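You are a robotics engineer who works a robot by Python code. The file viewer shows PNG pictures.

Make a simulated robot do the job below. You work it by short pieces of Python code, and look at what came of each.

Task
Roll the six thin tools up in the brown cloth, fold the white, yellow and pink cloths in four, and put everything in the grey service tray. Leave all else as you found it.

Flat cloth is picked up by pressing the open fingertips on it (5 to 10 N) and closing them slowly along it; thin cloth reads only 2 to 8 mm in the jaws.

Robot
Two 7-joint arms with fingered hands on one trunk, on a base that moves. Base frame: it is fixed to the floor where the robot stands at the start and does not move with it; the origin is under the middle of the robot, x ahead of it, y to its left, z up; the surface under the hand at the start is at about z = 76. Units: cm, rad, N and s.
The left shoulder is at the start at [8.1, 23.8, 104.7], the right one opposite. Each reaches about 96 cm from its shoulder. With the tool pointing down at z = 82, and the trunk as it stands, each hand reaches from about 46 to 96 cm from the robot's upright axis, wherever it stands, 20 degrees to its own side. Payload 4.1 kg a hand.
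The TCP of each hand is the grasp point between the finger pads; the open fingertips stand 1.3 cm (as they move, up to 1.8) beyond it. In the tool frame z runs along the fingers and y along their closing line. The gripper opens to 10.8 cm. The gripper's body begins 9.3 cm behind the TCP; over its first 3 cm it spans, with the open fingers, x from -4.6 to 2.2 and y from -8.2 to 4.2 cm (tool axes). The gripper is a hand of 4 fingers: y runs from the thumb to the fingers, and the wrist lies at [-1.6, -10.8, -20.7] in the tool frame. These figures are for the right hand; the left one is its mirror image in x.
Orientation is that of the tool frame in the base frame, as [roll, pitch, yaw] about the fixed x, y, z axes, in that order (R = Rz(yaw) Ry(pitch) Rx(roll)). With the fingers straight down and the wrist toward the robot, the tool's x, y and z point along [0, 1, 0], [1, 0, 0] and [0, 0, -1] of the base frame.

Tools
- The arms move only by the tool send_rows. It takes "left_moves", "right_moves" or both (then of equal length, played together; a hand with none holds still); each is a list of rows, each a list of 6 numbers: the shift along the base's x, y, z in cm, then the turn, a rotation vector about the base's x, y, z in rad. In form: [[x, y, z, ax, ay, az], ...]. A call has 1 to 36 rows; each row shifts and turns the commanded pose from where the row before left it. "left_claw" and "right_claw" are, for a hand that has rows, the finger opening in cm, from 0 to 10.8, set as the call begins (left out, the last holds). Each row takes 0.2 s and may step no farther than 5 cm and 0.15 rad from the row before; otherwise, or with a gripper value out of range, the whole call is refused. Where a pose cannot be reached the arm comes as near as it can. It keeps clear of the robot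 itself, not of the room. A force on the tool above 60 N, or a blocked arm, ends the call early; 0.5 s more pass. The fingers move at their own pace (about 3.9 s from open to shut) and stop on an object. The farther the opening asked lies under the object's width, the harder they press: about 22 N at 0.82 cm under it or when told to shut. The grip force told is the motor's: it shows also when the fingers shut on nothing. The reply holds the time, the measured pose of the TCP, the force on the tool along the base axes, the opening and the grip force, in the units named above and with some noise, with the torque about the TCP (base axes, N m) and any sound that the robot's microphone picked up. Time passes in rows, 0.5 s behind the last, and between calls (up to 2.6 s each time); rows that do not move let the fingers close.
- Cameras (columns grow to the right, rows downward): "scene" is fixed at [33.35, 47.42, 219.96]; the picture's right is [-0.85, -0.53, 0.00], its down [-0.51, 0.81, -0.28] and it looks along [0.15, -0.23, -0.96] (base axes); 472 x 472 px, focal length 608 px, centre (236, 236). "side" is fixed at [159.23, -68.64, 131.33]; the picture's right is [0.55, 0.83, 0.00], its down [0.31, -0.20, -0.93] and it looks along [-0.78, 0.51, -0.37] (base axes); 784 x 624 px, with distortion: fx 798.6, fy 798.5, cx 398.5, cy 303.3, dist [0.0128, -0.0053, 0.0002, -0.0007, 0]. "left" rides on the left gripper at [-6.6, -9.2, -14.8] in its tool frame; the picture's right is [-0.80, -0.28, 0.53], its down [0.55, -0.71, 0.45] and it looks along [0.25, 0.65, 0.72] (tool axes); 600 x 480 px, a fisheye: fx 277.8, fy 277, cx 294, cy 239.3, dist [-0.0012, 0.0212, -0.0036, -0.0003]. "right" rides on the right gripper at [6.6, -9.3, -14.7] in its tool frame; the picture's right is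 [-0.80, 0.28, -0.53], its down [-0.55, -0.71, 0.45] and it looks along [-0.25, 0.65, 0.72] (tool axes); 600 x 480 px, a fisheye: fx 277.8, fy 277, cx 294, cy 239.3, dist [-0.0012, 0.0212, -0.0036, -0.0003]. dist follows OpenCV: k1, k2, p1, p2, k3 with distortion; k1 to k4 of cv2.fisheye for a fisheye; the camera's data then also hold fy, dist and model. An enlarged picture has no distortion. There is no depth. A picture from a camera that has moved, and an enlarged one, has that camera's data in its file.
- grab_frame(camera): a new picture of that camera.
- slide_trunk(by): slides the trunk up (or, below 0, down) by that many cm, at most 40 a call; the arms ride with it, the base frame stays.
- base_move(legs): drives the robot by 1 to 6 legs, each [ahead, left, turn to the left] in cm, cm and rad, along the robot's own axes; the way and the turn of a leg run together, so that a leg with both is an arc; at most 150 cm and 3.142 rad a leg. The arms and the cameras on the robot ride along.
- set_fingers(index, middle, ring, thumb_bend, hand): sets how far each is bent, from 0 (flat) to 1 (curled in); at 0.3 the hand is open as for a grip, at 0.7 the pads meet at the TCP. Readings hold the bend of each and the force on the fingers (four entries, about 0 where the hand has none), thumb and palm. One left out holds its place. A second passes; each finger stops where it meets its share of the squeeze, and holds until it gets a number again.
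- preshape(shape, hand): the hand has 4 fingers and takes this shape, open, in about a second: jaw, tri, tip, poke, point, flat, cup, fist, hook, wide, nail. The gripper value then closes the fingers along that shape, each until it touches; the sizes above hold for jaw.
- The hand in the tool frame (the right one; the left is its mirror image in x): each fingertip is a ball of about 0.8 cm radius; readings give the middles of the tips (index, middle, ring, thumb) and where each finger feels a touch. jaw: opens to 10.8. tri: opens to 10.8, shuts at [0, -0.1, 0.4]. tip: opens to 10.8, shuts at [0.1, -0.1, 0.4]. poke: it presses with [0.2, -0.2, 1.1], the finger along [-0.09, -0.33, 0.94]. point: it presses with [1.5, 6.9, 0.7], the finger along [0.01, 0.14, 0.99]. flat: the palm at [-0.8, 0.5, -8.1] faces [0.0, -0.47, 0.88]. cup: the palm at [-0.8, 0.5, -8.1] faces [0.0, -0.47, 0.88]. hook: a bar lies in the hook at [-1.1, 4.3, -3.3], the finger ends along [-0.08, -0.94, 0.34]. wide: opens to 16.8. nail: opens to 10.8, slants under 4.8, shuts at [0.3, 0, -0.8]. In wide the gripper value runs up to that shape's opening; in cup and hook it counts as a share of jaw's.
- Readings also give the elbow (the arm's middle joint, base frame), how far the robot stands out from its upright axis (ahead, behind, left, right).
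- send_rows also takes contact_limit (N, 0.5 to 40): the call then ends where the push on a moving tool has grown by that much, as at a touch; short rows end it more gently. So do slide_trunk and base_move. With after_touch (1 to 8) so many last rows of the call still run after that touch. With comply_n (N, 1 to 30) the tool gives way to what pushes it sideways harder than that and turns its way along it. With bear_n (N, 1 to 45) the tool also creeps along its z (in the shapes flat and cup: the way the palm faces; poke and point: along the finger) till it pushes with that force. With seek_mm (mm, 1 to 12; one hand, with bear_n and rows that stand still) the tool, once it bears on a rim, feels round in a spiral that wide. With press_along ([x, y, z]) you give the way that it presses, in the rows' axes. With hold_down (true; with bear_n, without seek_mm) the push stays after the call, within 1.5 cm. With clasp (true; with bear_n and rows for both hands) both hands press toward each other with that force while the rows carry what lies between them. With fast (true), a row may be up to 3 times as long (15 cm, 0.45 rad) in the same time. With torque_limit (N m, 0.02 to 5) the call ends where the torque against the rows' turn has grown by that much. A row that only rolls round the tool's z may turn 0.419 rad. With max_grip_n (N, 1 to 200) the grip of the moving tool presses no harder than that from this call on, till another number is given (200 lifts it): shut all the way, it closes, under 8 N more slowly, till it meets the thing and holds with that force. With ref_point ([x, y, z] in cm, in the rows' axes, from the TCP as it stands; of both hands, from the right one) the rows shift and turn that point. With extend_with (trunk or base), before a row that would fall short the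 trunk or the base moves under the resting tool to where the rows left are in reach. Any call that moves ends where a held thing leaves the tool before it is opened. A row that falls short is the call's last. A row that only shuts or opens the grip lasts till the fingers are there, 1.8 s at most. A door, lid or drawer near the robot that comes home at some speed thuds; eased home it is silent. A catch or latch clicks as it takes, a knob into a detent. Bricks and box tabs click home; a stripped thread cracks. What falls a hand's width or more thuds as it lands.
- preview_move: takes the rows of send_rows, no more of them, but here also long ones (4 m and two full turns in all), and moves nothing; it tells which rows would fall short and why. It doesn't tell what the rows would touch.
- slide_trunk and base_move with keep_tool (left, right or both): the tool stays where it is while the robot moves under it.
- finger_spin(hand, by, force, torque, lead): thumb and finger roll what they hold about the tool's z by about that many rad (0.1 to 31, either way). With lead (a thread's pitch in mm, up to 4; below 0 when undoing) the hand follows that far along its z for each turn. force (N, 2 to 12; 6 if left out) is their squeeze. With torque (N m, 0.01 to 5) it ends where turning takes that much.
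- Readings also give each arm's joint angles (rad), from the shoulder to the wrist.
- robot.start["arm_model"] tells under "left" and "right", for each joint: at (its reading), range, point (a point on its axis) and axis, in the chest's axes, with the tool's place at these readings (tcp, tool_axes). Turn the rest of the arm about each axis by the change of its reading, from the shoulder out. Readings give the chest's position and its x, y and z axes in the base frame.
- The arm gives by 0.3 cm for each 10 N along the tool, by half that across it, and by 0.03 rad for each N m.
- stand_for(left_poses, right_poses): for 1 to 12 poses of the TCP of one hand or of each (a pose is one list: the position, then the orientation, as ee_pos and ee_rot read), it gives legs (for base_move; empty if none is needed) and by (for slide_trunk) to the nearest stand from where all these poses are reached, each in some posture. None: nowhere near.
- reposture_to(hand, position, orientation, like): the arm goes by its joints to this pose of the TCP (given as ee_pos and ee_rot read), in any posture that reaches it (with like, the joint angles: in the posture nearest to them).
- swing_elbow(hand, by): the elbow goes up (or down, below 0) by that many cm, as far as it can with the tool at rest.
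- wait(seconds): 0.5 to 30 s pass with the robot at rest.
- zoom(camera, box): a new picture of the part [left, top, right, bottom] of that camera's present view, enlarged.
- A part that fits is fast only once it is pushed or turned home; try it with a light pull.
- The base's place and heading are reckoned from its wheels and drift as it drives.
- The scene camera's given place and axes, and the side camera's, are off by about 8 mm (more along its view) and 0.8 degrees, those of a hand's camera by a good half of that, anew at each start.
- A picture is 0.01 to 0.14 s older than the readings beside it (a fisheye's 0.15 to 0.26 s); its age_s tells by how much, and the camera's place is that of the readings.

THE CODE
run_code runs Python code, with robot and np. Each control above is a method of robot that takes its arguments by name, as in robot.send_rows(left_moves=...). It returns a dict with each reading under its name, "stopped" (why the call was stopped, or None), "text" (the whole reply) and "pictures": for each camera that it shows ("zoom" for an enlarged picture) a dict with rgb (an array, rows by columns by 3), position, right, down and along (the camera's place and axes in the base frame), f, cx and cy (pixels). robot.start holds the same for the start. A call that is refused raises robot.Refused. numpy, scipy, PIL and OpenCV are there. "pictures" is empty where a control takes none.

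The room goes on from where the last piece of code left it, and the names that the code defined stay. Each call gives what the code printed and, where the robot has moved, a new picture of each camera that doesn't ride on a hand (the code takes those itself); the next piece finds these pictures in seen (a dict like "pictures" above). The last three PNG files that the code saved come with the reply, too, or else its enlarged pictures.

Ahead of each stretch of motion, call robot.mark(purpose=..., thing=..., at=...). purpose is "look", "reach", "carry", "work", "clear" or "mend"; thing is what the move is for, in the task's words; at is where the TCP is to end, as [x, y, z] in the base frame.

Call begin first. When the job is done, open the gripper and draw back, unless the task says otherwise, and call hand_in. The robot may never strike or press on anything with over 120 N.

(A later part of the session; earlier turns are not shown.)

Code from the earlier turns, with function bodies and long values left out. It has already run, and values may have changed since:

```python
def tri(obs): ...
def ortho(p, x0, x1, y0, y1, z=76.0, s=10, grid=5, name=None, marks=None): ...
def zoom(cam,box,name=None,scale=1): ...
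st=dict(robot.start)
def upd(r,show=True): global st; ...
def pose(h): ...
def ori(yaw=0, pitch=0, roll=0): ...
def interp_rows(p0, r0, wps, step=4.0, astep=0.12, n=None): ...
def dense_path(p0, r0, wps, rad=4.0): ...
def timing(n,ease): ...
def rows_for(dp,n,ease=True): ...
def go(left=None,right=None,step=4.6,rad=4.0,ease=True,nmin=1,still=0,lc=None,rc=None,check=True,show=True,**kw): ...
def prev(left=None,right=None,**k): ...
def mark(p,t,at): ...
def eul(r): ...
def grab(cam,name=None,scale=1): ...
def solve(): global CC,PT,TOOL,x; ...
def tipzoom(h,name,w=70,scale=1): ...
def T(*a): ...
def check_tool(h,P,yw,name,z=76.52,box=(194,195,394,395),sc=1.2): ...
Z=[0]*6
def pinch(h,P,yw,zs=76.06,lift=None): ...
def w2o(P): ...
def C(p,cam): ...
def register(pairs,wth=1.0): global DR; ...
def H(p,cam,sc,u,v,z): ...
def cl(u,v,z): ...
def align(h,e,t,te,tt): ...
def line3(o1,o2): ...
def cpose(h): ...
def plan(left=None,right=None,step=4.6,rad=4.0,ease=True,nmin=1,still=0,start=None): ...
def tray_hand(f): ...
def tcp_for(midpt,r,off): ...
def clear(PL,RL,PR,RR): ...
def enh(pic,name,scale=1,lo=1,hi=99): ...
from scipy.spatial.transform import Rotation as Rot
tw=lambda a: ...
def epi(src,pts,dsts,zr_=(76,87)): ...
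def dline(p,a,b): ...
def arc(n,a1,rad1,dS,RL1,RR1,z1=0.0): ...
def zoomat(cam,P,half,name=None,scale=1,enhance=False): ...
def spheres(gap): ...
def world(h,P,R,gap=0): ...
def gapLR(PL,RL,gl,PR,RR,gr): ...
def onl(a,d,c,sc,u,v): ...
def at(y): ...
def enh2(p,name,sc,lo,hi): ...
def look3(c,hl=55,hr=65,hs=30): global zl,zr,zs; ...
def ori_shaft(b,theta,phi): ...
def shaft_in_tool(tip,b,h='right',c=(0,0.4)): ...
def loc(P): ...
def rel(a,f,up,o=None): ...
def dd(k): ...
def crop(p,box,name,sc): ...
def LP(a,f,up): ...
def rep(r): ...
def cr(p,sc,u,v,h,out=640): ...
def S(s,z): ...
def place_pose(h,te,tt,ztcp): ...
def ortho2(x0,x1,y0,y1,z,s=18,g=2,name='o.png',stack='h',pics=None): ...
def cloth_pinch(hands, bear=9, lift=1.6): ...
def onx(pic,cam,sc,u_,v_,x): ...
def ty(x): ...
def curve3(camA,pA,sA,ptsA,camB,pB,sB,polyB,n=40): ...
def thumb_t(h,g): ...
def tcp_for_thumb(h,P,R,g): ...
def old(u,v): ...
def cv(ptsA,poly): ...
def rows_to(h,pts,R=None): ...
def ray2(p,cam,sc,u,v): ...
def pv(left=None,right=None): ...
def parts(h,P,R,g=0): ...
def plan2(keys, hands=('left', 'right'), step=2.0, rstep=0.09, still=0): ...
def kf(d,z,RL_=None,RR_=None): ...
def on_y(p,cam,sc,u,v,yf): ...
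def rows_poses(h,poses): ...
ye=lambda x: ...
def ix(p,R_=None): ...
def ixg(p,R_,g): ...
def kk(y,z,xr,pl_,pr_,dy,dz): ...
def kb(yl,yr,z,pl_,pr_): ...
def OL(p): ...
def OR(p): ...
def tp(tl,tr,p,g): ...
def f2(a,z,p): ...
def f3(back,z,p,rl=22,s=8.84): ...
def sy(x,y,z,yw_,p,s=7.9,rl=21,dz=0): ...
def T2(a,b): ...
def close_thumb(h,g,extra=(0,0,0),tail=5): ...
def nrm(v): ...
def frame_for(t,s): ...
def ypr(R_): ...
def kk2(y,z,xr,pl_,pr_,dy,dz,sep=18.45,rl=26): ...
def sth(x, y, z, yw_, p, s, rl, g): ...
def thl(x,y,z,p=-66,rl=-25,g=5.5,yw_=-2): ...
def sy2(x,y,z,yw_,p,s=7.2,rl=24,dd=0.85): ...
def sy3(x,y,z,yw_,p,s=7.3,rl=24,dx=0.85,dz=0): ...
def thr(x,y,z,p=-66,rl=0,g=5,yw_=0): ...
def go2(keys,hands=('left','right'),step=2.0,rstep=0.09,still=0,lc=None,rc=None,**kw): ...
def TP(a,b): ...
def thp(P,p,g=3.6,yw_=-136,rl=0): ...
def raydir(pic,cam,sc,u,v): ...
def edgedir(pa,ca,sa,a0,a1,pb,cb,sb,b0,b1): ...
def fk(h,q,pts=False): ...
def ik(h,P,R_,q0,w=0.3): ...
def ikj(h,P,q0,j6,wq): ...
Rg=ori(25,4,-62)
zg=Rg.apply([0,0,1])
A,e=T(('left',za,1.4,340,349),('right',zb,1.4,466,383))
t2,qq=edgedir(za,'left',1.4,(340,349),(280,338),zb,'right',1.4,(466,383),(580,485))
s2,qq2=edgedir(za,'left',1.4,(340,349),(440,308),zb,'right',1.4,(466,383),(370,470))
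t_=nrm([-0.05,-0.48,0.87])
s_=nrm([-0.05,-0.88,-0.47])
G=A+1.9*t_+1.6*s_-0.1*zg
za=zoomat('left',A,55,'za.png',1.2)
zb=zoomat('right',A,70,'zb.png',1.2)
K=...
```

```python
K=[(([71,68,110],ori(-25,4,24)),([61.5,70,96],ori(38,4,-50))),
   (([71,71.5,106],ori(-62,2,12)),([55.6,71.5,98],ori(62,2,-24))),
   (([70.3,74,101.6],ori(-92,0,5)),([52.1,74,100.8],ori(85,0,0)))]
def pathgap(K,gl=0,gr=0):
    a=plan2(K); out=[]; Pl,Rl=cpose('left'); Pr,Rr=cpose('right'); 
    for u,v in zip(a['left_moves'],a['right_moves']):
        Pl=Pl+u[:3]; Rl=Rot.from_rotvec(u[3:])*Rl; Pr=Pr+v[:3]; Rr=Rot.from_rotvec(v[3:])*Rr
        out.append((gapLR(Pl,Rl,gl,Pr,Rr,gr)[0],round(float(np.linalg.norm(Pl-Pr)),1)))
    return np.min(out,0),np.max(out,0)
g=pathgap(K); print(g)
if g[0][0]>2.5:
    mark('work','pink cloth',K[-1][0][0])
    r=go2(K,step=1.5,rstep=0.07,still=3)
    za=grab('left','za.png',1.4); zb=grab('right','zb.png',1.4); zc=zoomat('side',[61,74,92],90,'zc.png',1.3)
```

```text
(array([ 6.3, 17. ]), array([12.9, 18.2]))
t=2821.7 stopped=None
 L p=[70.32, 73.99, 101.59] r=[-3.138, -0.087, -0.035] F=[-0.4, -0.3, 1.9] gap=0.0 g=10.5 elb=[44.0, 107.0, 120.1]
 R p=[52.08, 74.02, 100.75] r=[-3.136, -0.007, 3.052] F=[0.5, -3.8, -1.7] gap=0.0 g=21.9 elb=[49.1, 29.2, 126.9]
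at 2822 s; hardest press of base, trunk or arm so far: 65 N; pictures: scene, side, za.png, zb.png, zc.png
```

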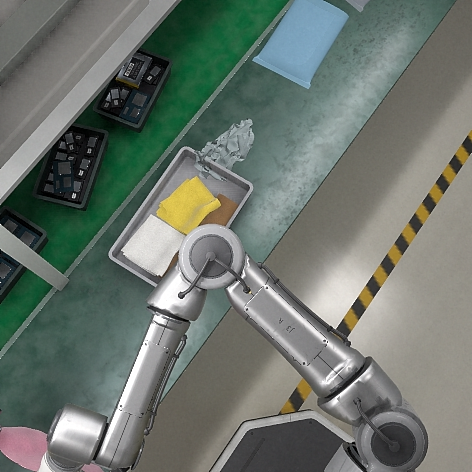

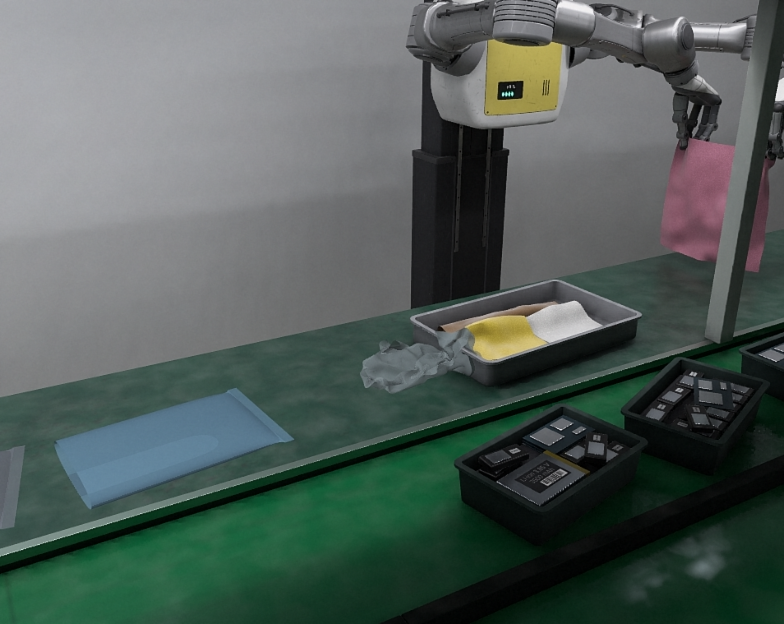

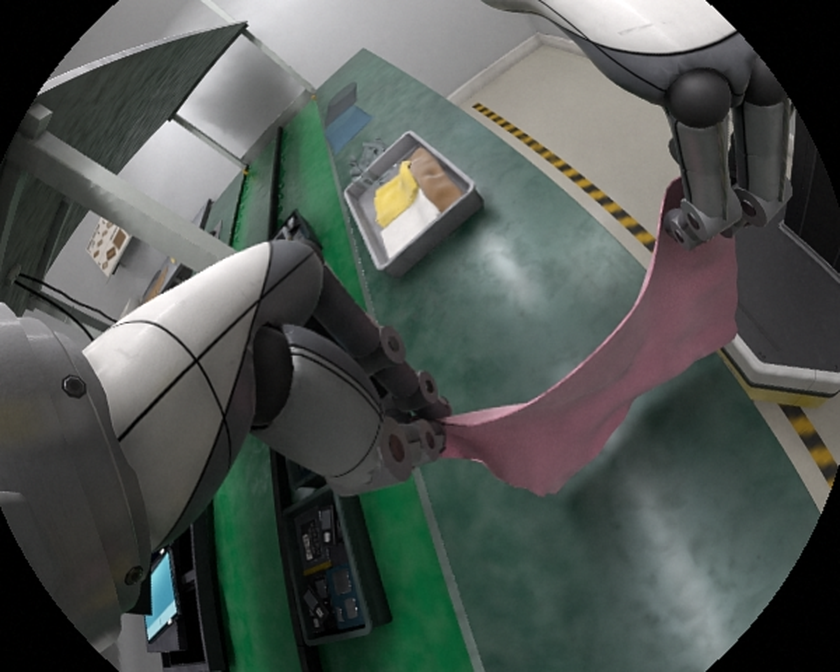

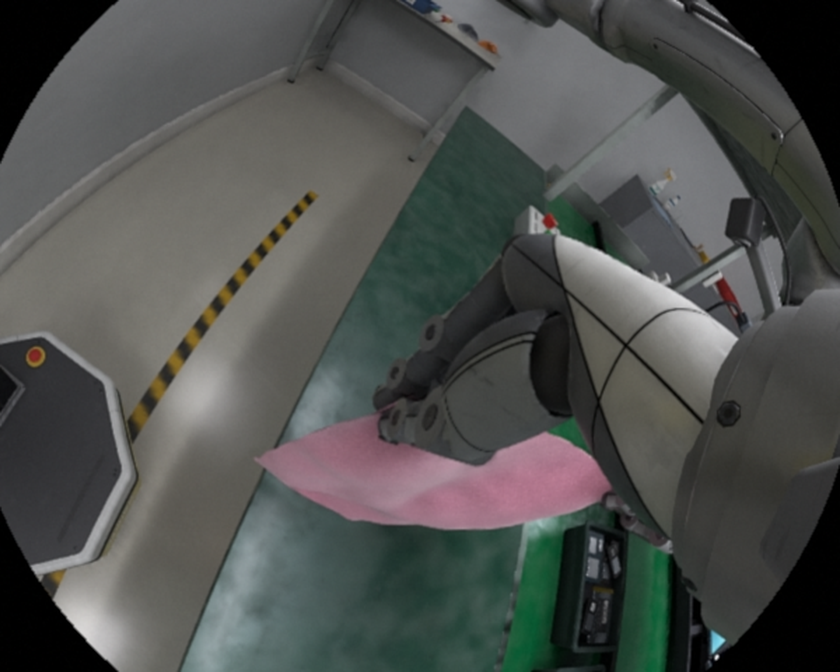

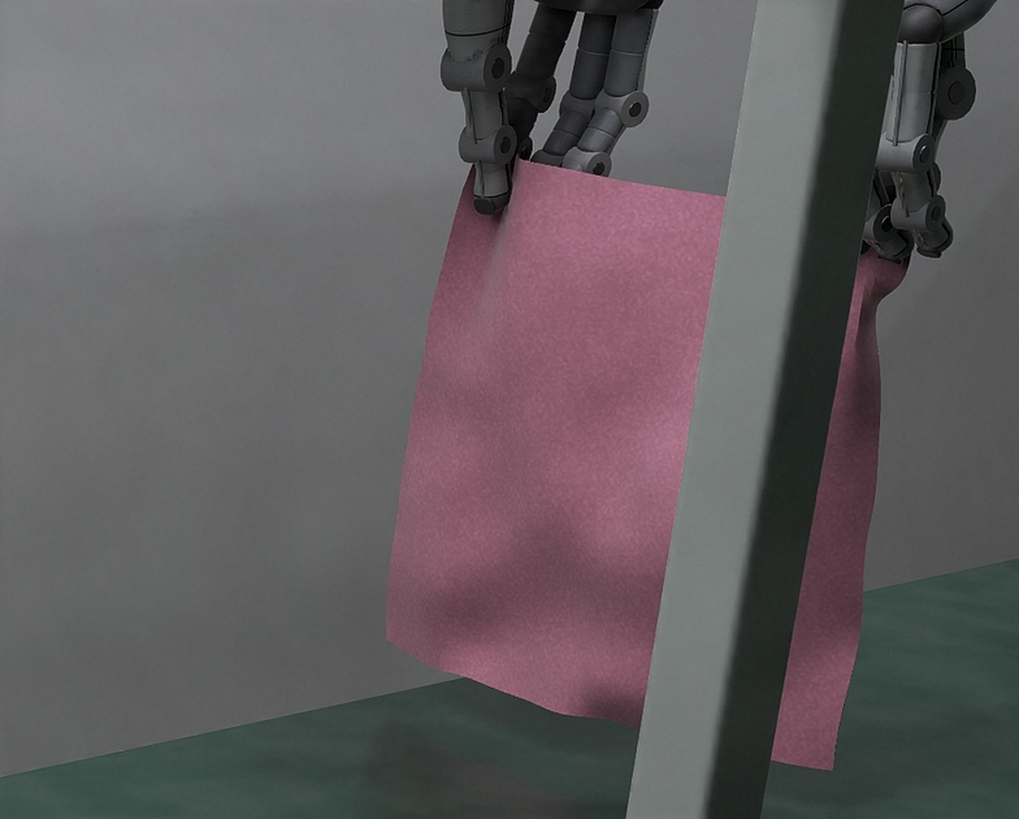

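```python
za=grab('left','za.png',1.8); zb=zoom('right',[160,250,460,400],'zb.png',1.6); zc=zoomat('side',[61,74,92],90,'zc.png',1.3)
k=1.8/1.4
print('near',T(('side',zc,1.3,387,637),('left',za,1.8,737*k,335*k)))
print('far',T(('side',zc,1.3,833,770),('left',za,1.8,545*k,495*k)))
curve3('side',zc,1.3,[(530,161),(580,171),(650,184),(720,197)],'left',za,1.8,[(665*k,200*k),(655*k,260*k),(630*k,315*k),(590*k,358*k),(530*k,402*k),(450*k,415*k)],30)
```

```text
near (array([48.17, 74.25, 78.  ]), array([0.03, 0.03]))
far (array([72.27, 75.47, 78.14]), array([0.4, 0.4]))
(530, 161) (array([ 54.2,  72.8, 101.8]), 0.58, (855, 257))
(580, 171) (array([ 55.5,  73.9, 101.9]), 0.02, (851, 275))
(650, 184) (array([ 58. ,  75.5, 101.5]), 0.01, (833, 353))
(720, 197) (array([ 61. ,  76.5, 101.3]), 0.02, (785, 431))
at 2822 s; hardest press of base, trunk or arm so far: 65 N; pictures: za.png, zb.png, zc.png
```

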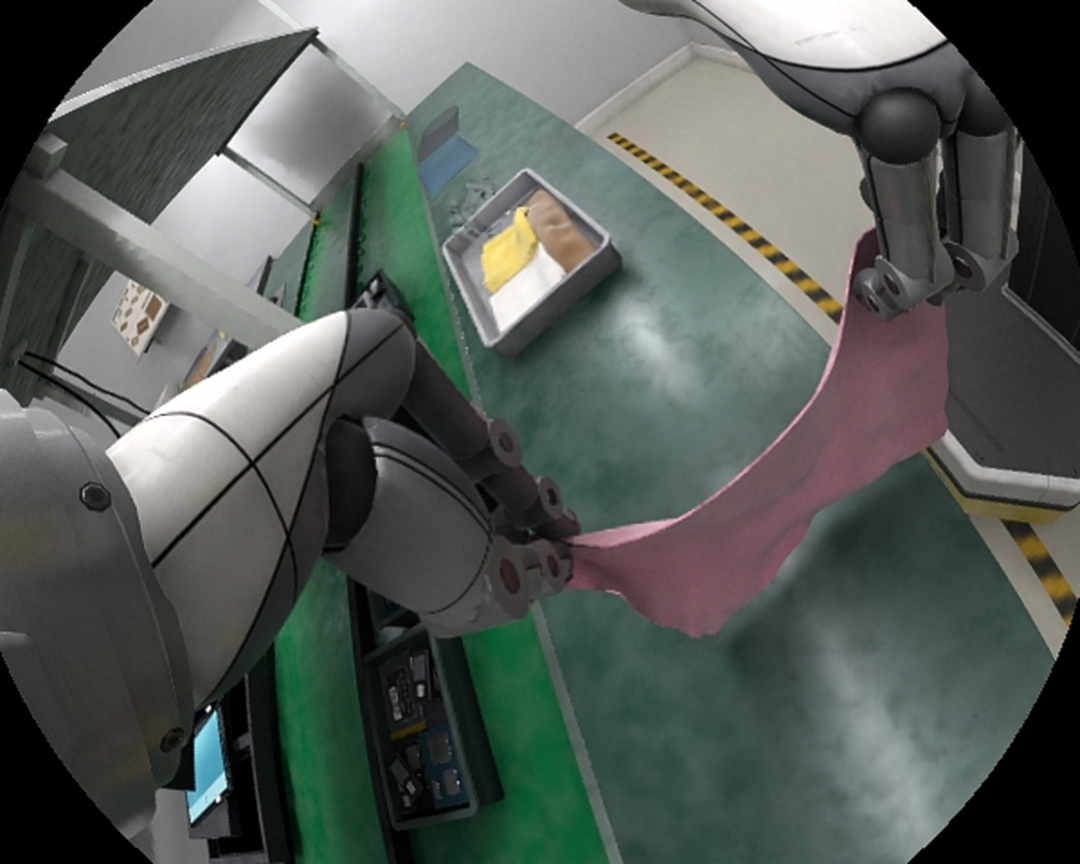

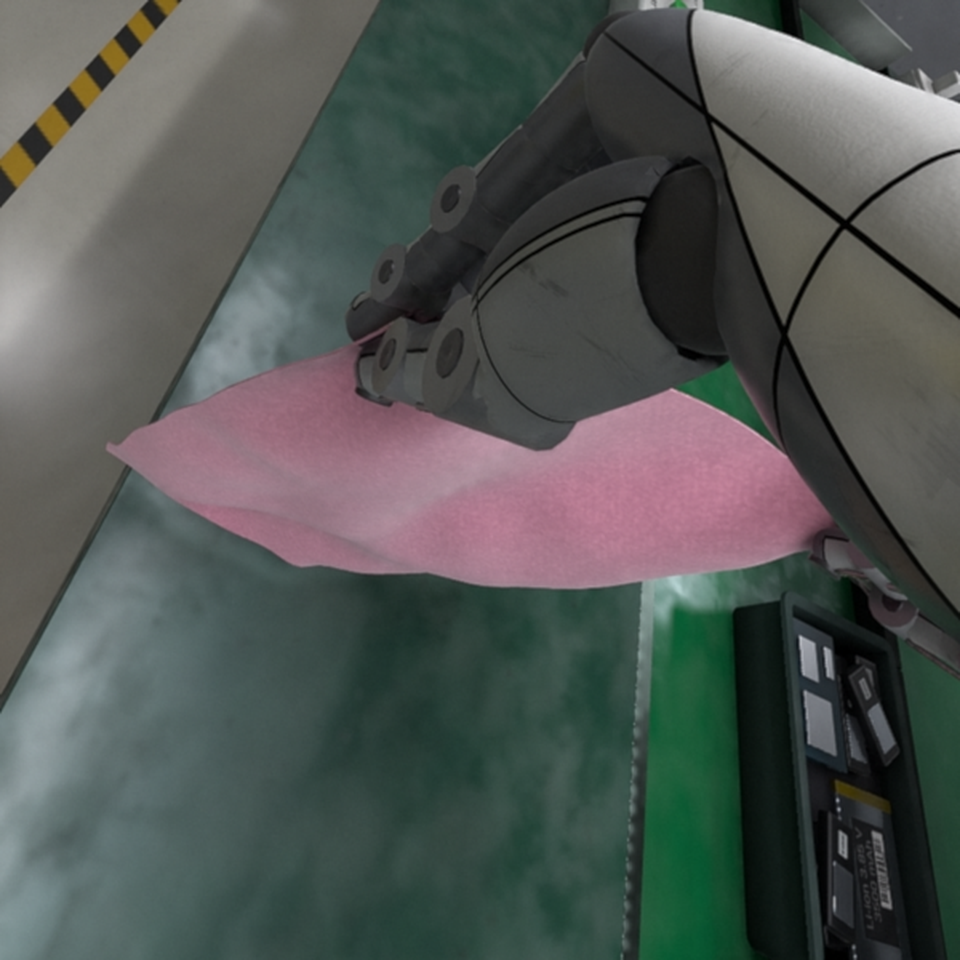

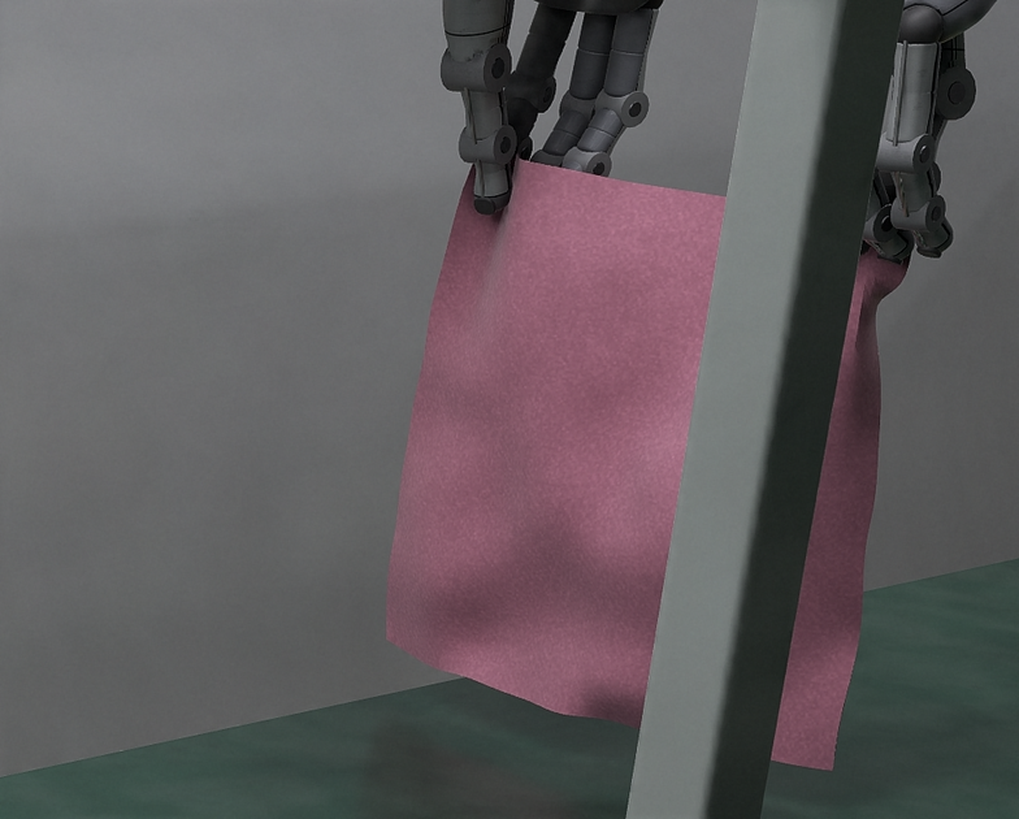

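```python
SEP,RL=20.2,6
KL=[kk2(69,100.2,49.7,6,-6,0,-.6,SEP,RL),kk2(63,97.8,49.2,14,-14,.2,-.6,SEP,RL),kk2(58.5,94.4,48.8,20,-20,.3,-.5,SEP,RL),kk2(53.5,89.4,48.4,22,-22,.4,-.5,SEP,RL),kk2(49.3,85.1,48.0,16,-16,.5,-.4,SEP,RL),kk2(47,82.7,47.8,10,-10,.5,-.4,SEP,RL)]
print(pathgap(KL))
mark('work','pink cloth',KL[-1][0][0])
r=go2(KL,step=1.1,rstep=0.07,still=2)
za=grab('left','za.png',1.5); zc=zoomat('side',[59,58,78],80,'zc.png',1.3)
zs=zoom('scene',[30,330,172,472]); ortho(C(zs,'scene'),42,76,42,76,76.3,26,2,'o.png')
```

```text
(array([ 8.5, 18.5]), array([ 9.5, 20.3]))
t=2830.2 stopped=None
 L p=[67.93, 47.11, 82.86] r=[-2.957, -0.108, -0.052] F=[0.0, 0.0, 1.6] gap=0.0 g=9.7 elb=[50.8, 84.0, 110.9]
 R p=[47.8, 47.62, 82.42] r=[2.955, 0.003, 3.059] F=[3.4, -2.8, -0.2] gap=0.0 g=21.8 elb=[35.6, 6.6, 118.9]
t=2831.3 stopped=None
 L p=[67.96, 47.01, 82.7] r=[-2.968, -0.105, -0.05] F=[-0.2, -0.3, -0.6] gap=0.0 g=10.3 elb=[50.7, 84.0, 110.7]
 R p=[47.81, 47.49, 82.32] r=[2.965, 0.002, 3.059] F=[3.4, -2.5, -0.4] gap=0.0 g=22.0 elb=[35.7, 6.6, 119.1]
at 2831 s; hardest press of base, trunk or arm so far: 65 N; pictures: scene, side, za.png, zc.png, o.png
```

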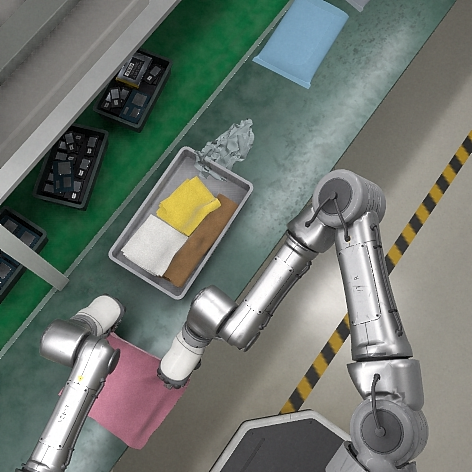

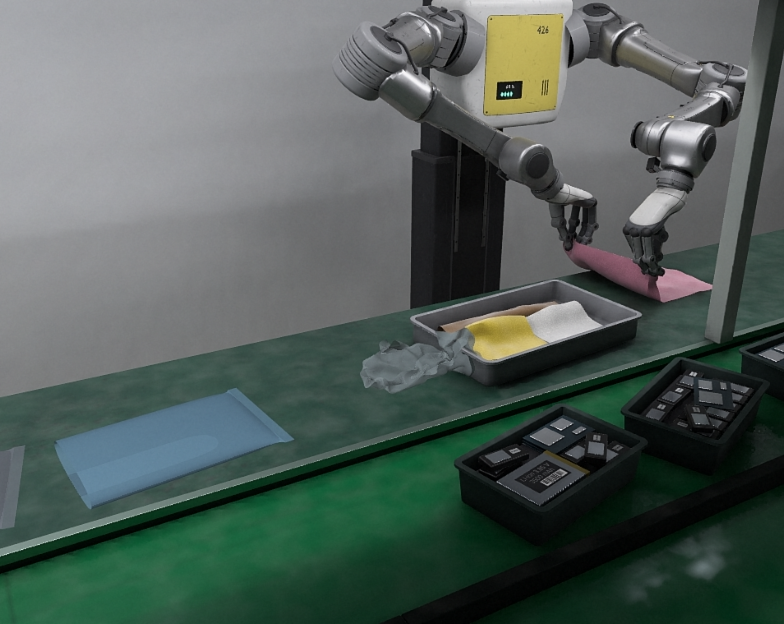

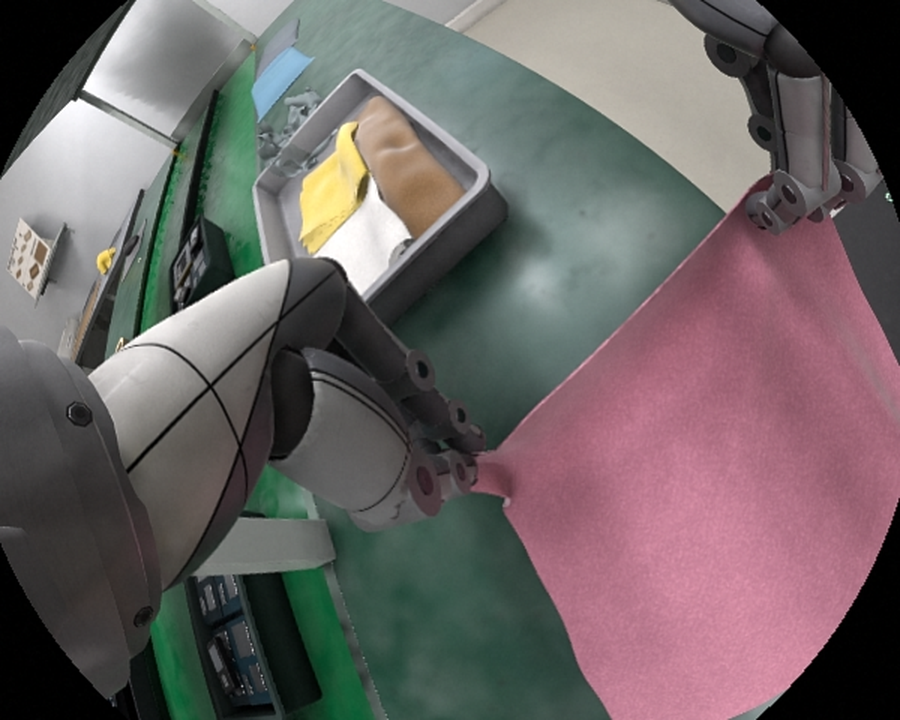

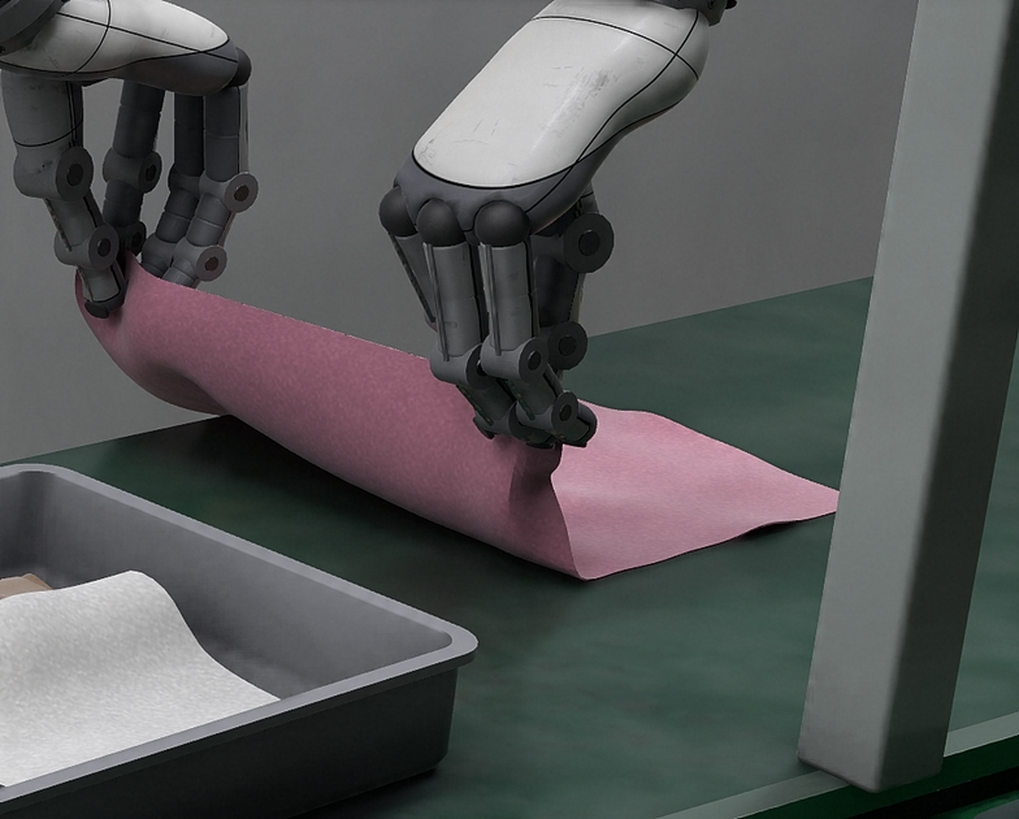

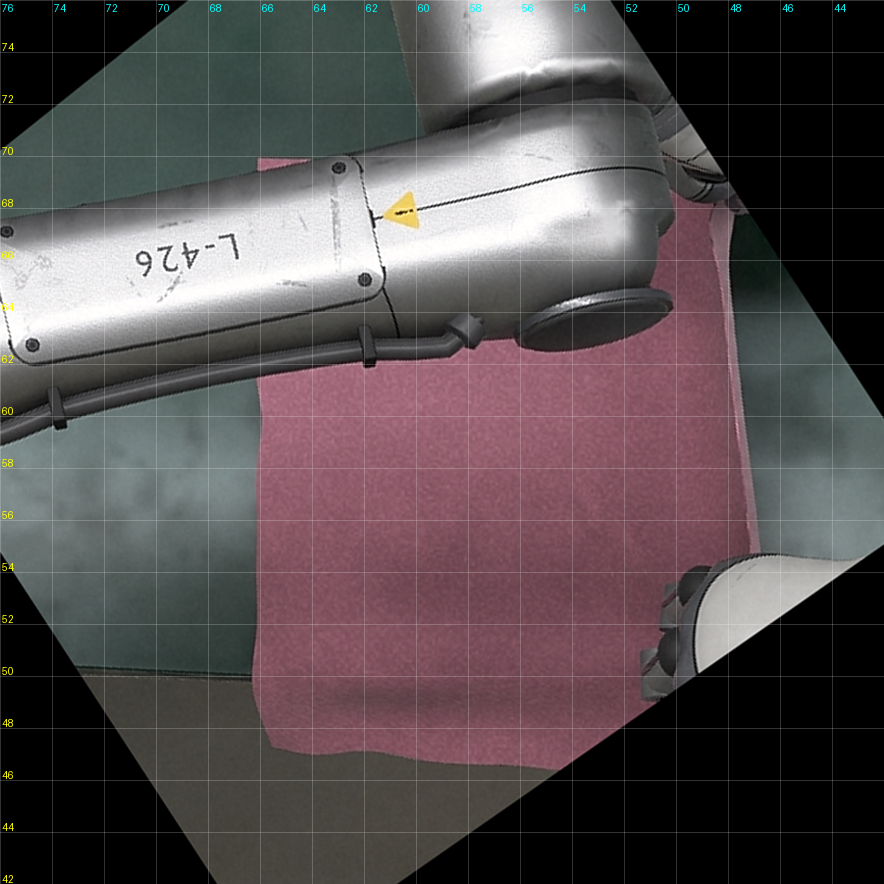

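```python
KB=[kk2(50.3,83.7,47.9,-5,3,.4,-.4,SEP,RL),kk2(55.6,83.0,48.15,-26,30,.2,-.3,SEP,RL),kk2(59.6,81.1,48.35,-37,42,0,-.2,SEP,RL),kk2(63.3,79.2,48.5,-40,45,0,.1,SEP,RL)]
print(pathgap(KB))
mark('work','pink cloth',KB[-1][0][0])
r=go2(KB,step=1.0,rstep=0.07,still=2)
za=zoomat('left',[69,64.5,77],110,'za.png',1.4); zb=zoomat('right',[48,64,77],110,'zb.png',1.4); zc=zoomat('side',[60,61,78],65,'zc.png',1.3)
```

```text
(array([ 8.9, 20.2]), array([ 9.2, 20.2]))
t=2836.9 stopped=None
 L p=[68.7, 63.45, 79.24] r=[2.446, -0.082, 0.031] F=[-0.9, 0.2, 0.5] gap=0.0 g=10.0 elb=[38.7, 100.1, 96.5]
 R p=[48.46, 63.55, 79.33] r=[-2.36, -0.001, 3.057] F=[2.2, -2.9, 0.3] gap=0.0 g=22.2 elb=[49.9, 39.9, 118.2]
at 2837 s; hardest press of base, trunk or arm so far: 65 N; pictures: scene, side, za.png, zb.png, zc.png
```

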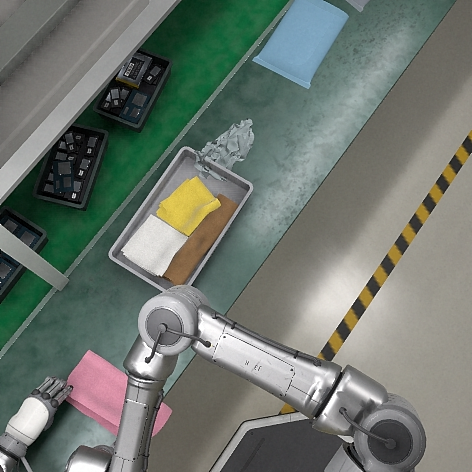

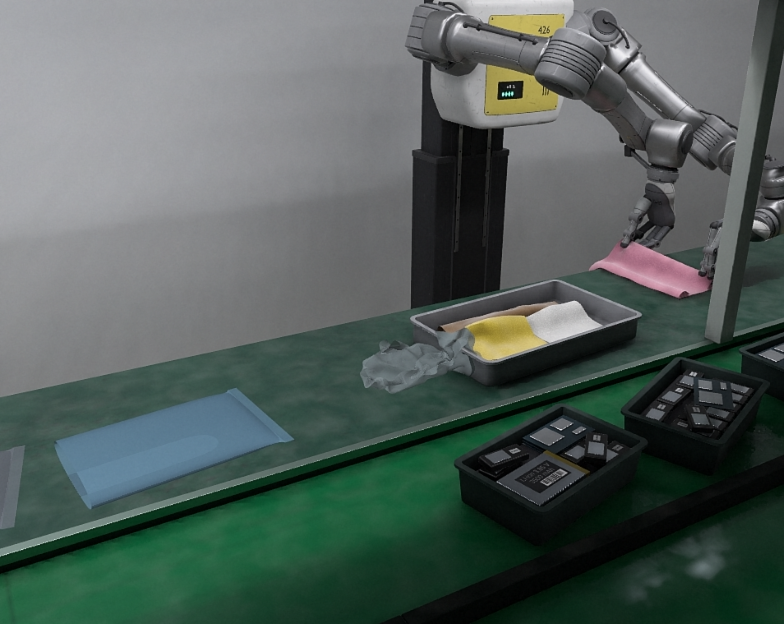

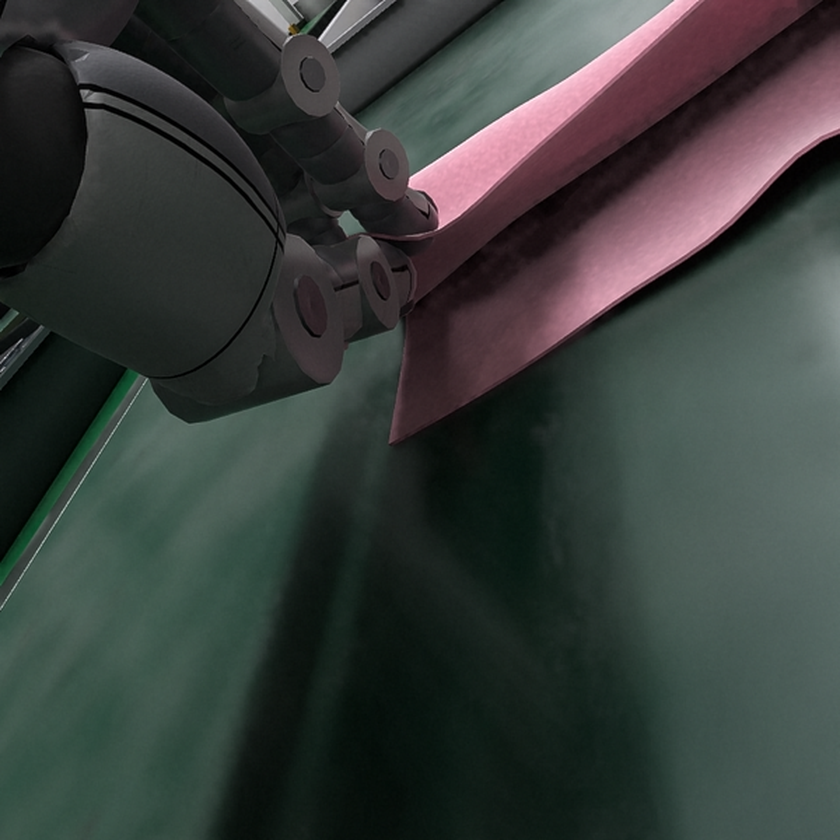

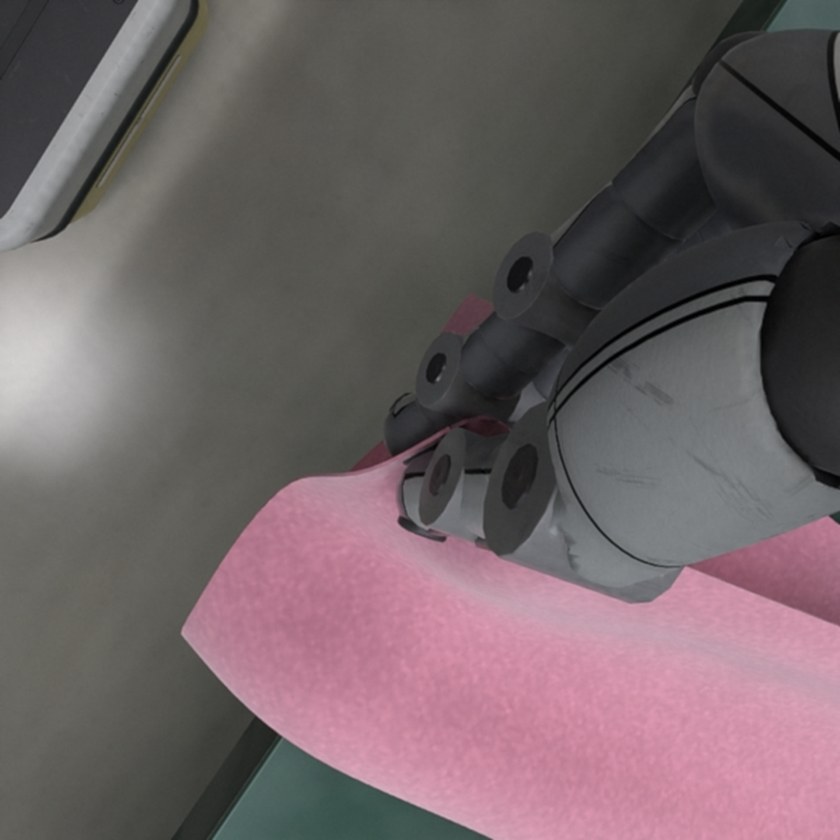

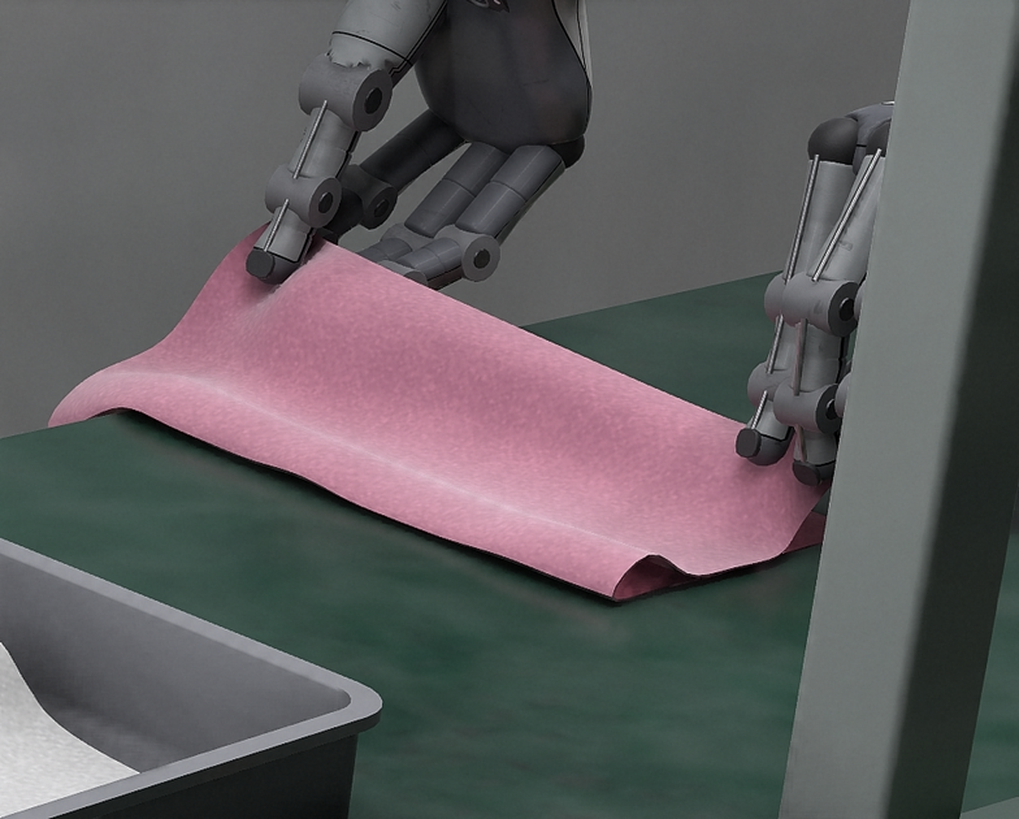

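```python
zs=zoom('scene',[30,330,172,472]); ortho(C(zs,'scene'),42,76,42,76,76.4,26,2,'o.png')
print('hem far corner',H(za,'left',1.4,390,443,76.2).round(2),'hem',H(za,'left',1.4,600,318,76.2).round(2),H(za,'left',1.4,835,135,76.2).round(2))
print('fold far',H(zc,'side',1.3,615,598,76.2).round(2),'near fold',T(('side',zc,1.3,50,425),('right',zb,1.4,181,632)))
print('top edge',curve3('side',zc,1.3,[(400,277),(550,340),(700,405)],'left',za,1.4,[(437,230),(530,165),(610,85),(700,0),(800,-90)],30))
```

```text
hem far corner [69.68 66.49 76.2 ] hem [64.66 66.52 76.2 ] [59.53 65.4  76.2 ]
fold far [69.77 54.38 76.2 ] near fold (array([46.14, 54.88, 74.51]), array([0.04, 0.04]))
(400, 277) (array([56. , 61. , 79.9]), 1.62, (800, -90))
(550, 340) (array([58.6, 64.3, 79.4]), 0.01, (755, -49))
(700, 405) (array([64.1, 64.9, 78.7]), 0.0, (532, 162))
top edge [(array([56. , 61. , 79.9]), 1.62, (800, -90)), (array([58.6, 64.3, 79.4]), 0.01, (755, -49)), (array([64.1, 64.9, 78.7]), 0.0, (532, 162))]
at 2837 s; hardest press of base, trunk or arm so far: 65 N; pictures: o.png
```

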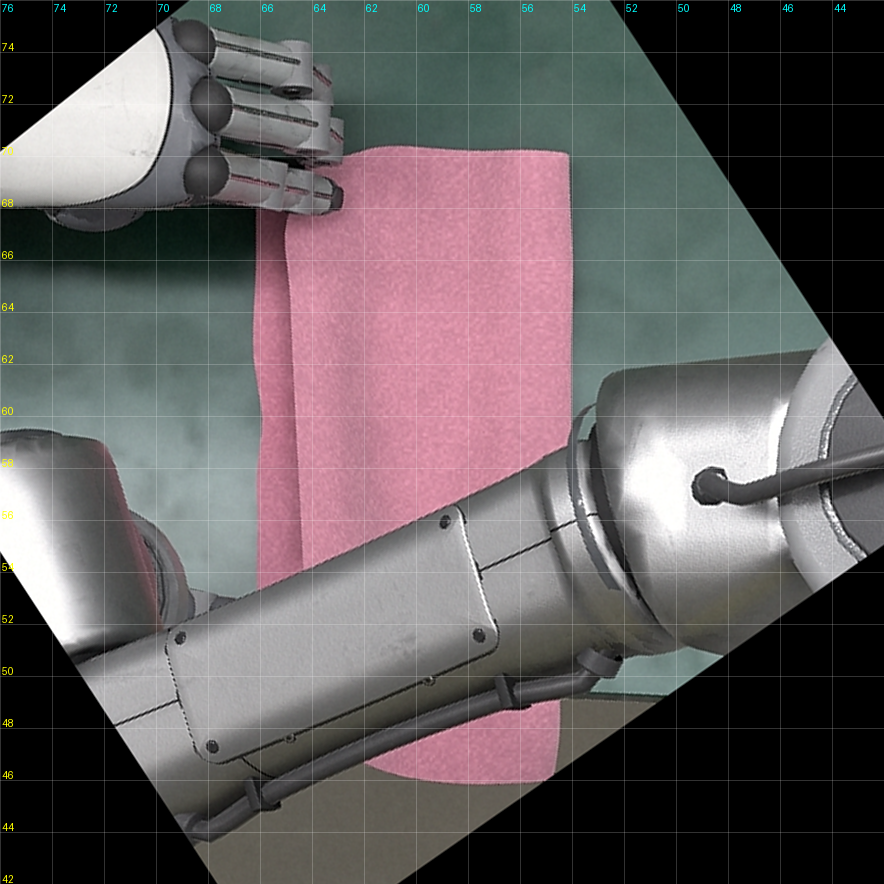

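```python
k0=kk2(63.75,79.0,48.5,-40,45,0,.2,SEP,RL)
r=go2([k0],step=0.3)
mark('clear','pink cloth',[69.8,68.5,79.8])
rows_l=[Z]*4+[[0.1,0.4,0,0,0,0],[0.2,0.7,0,0,0,0],[0.25,1.0,0.1,0,0,0],[0.25,1.2,0.2,0,0,0],[0.25,1.2,0.4,0,0,0]]
rows_r=[Z]*4+[[-0.1,0.4,0,0,0,0],[-0.2,0.7,0,0,0,0],[-0.25,1.0,0.1,0,0,0],[-0.25,1.2,0.2,0,0,0],[-0.25,1.2,0.4,0,0,0]]
print(robot.preview_move(left_moves=rows_l,right_moves=rows_r)['text'][:60])
r=upd(robot.send_rows(left_moves=rows_l,right_moves=rows_r,left_claw=2,right_claw=2))
zb=zoomat('right',[48,63,77],110,'zb.png',1.4); zc=zoomat('side',[60,61,78],65,'zc.png',1.3)
zs=zoom('scene',[30,330,172,472]); ortho(C(zs,'scene'),42,76,42,76,76.4,26,2,'o.png')
```

```text
t=2838.2 stopped=None
 L p=[68.68, 63.75, 78.94] r=[2.437, -0.085, 0.036] F=[-1.1, 0.3, 0.7] gap=0.0 g=10.1 elb=[38.5, 100.1, 96.2]
 R p=[48.49, 63.73, 79.17] r=[-2.353, 0.002, 3.057] F=[2.4, -3.1, 0.4] gap=0.0 g=22.0 elb=[49.9, 40.3, 118.1]
every row is in reach
left fingertips at the last pose, as n
t=2841.8 stopped=None
 L p=[69.72, 68.04, 79.65] r=[2.437, -0.085, 0.034] F=[1.2, 2.3, 1.0] gap=1.96 g=0.1 elb=[38.5, 101.7, 97.2]
 R p=[47.49, 68.03, 79.89] r=[-2.353, 0.004, 3.056] F=[1.3, -1.6, 0.1] gap=2.13 g=0.2 elb=[49.3, 44.2, 118.1]
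at 2842 s; hardest press of base, trunk or arm so far: 65 N; pictures: scene, side, zb.png, zc.png, o.png
```

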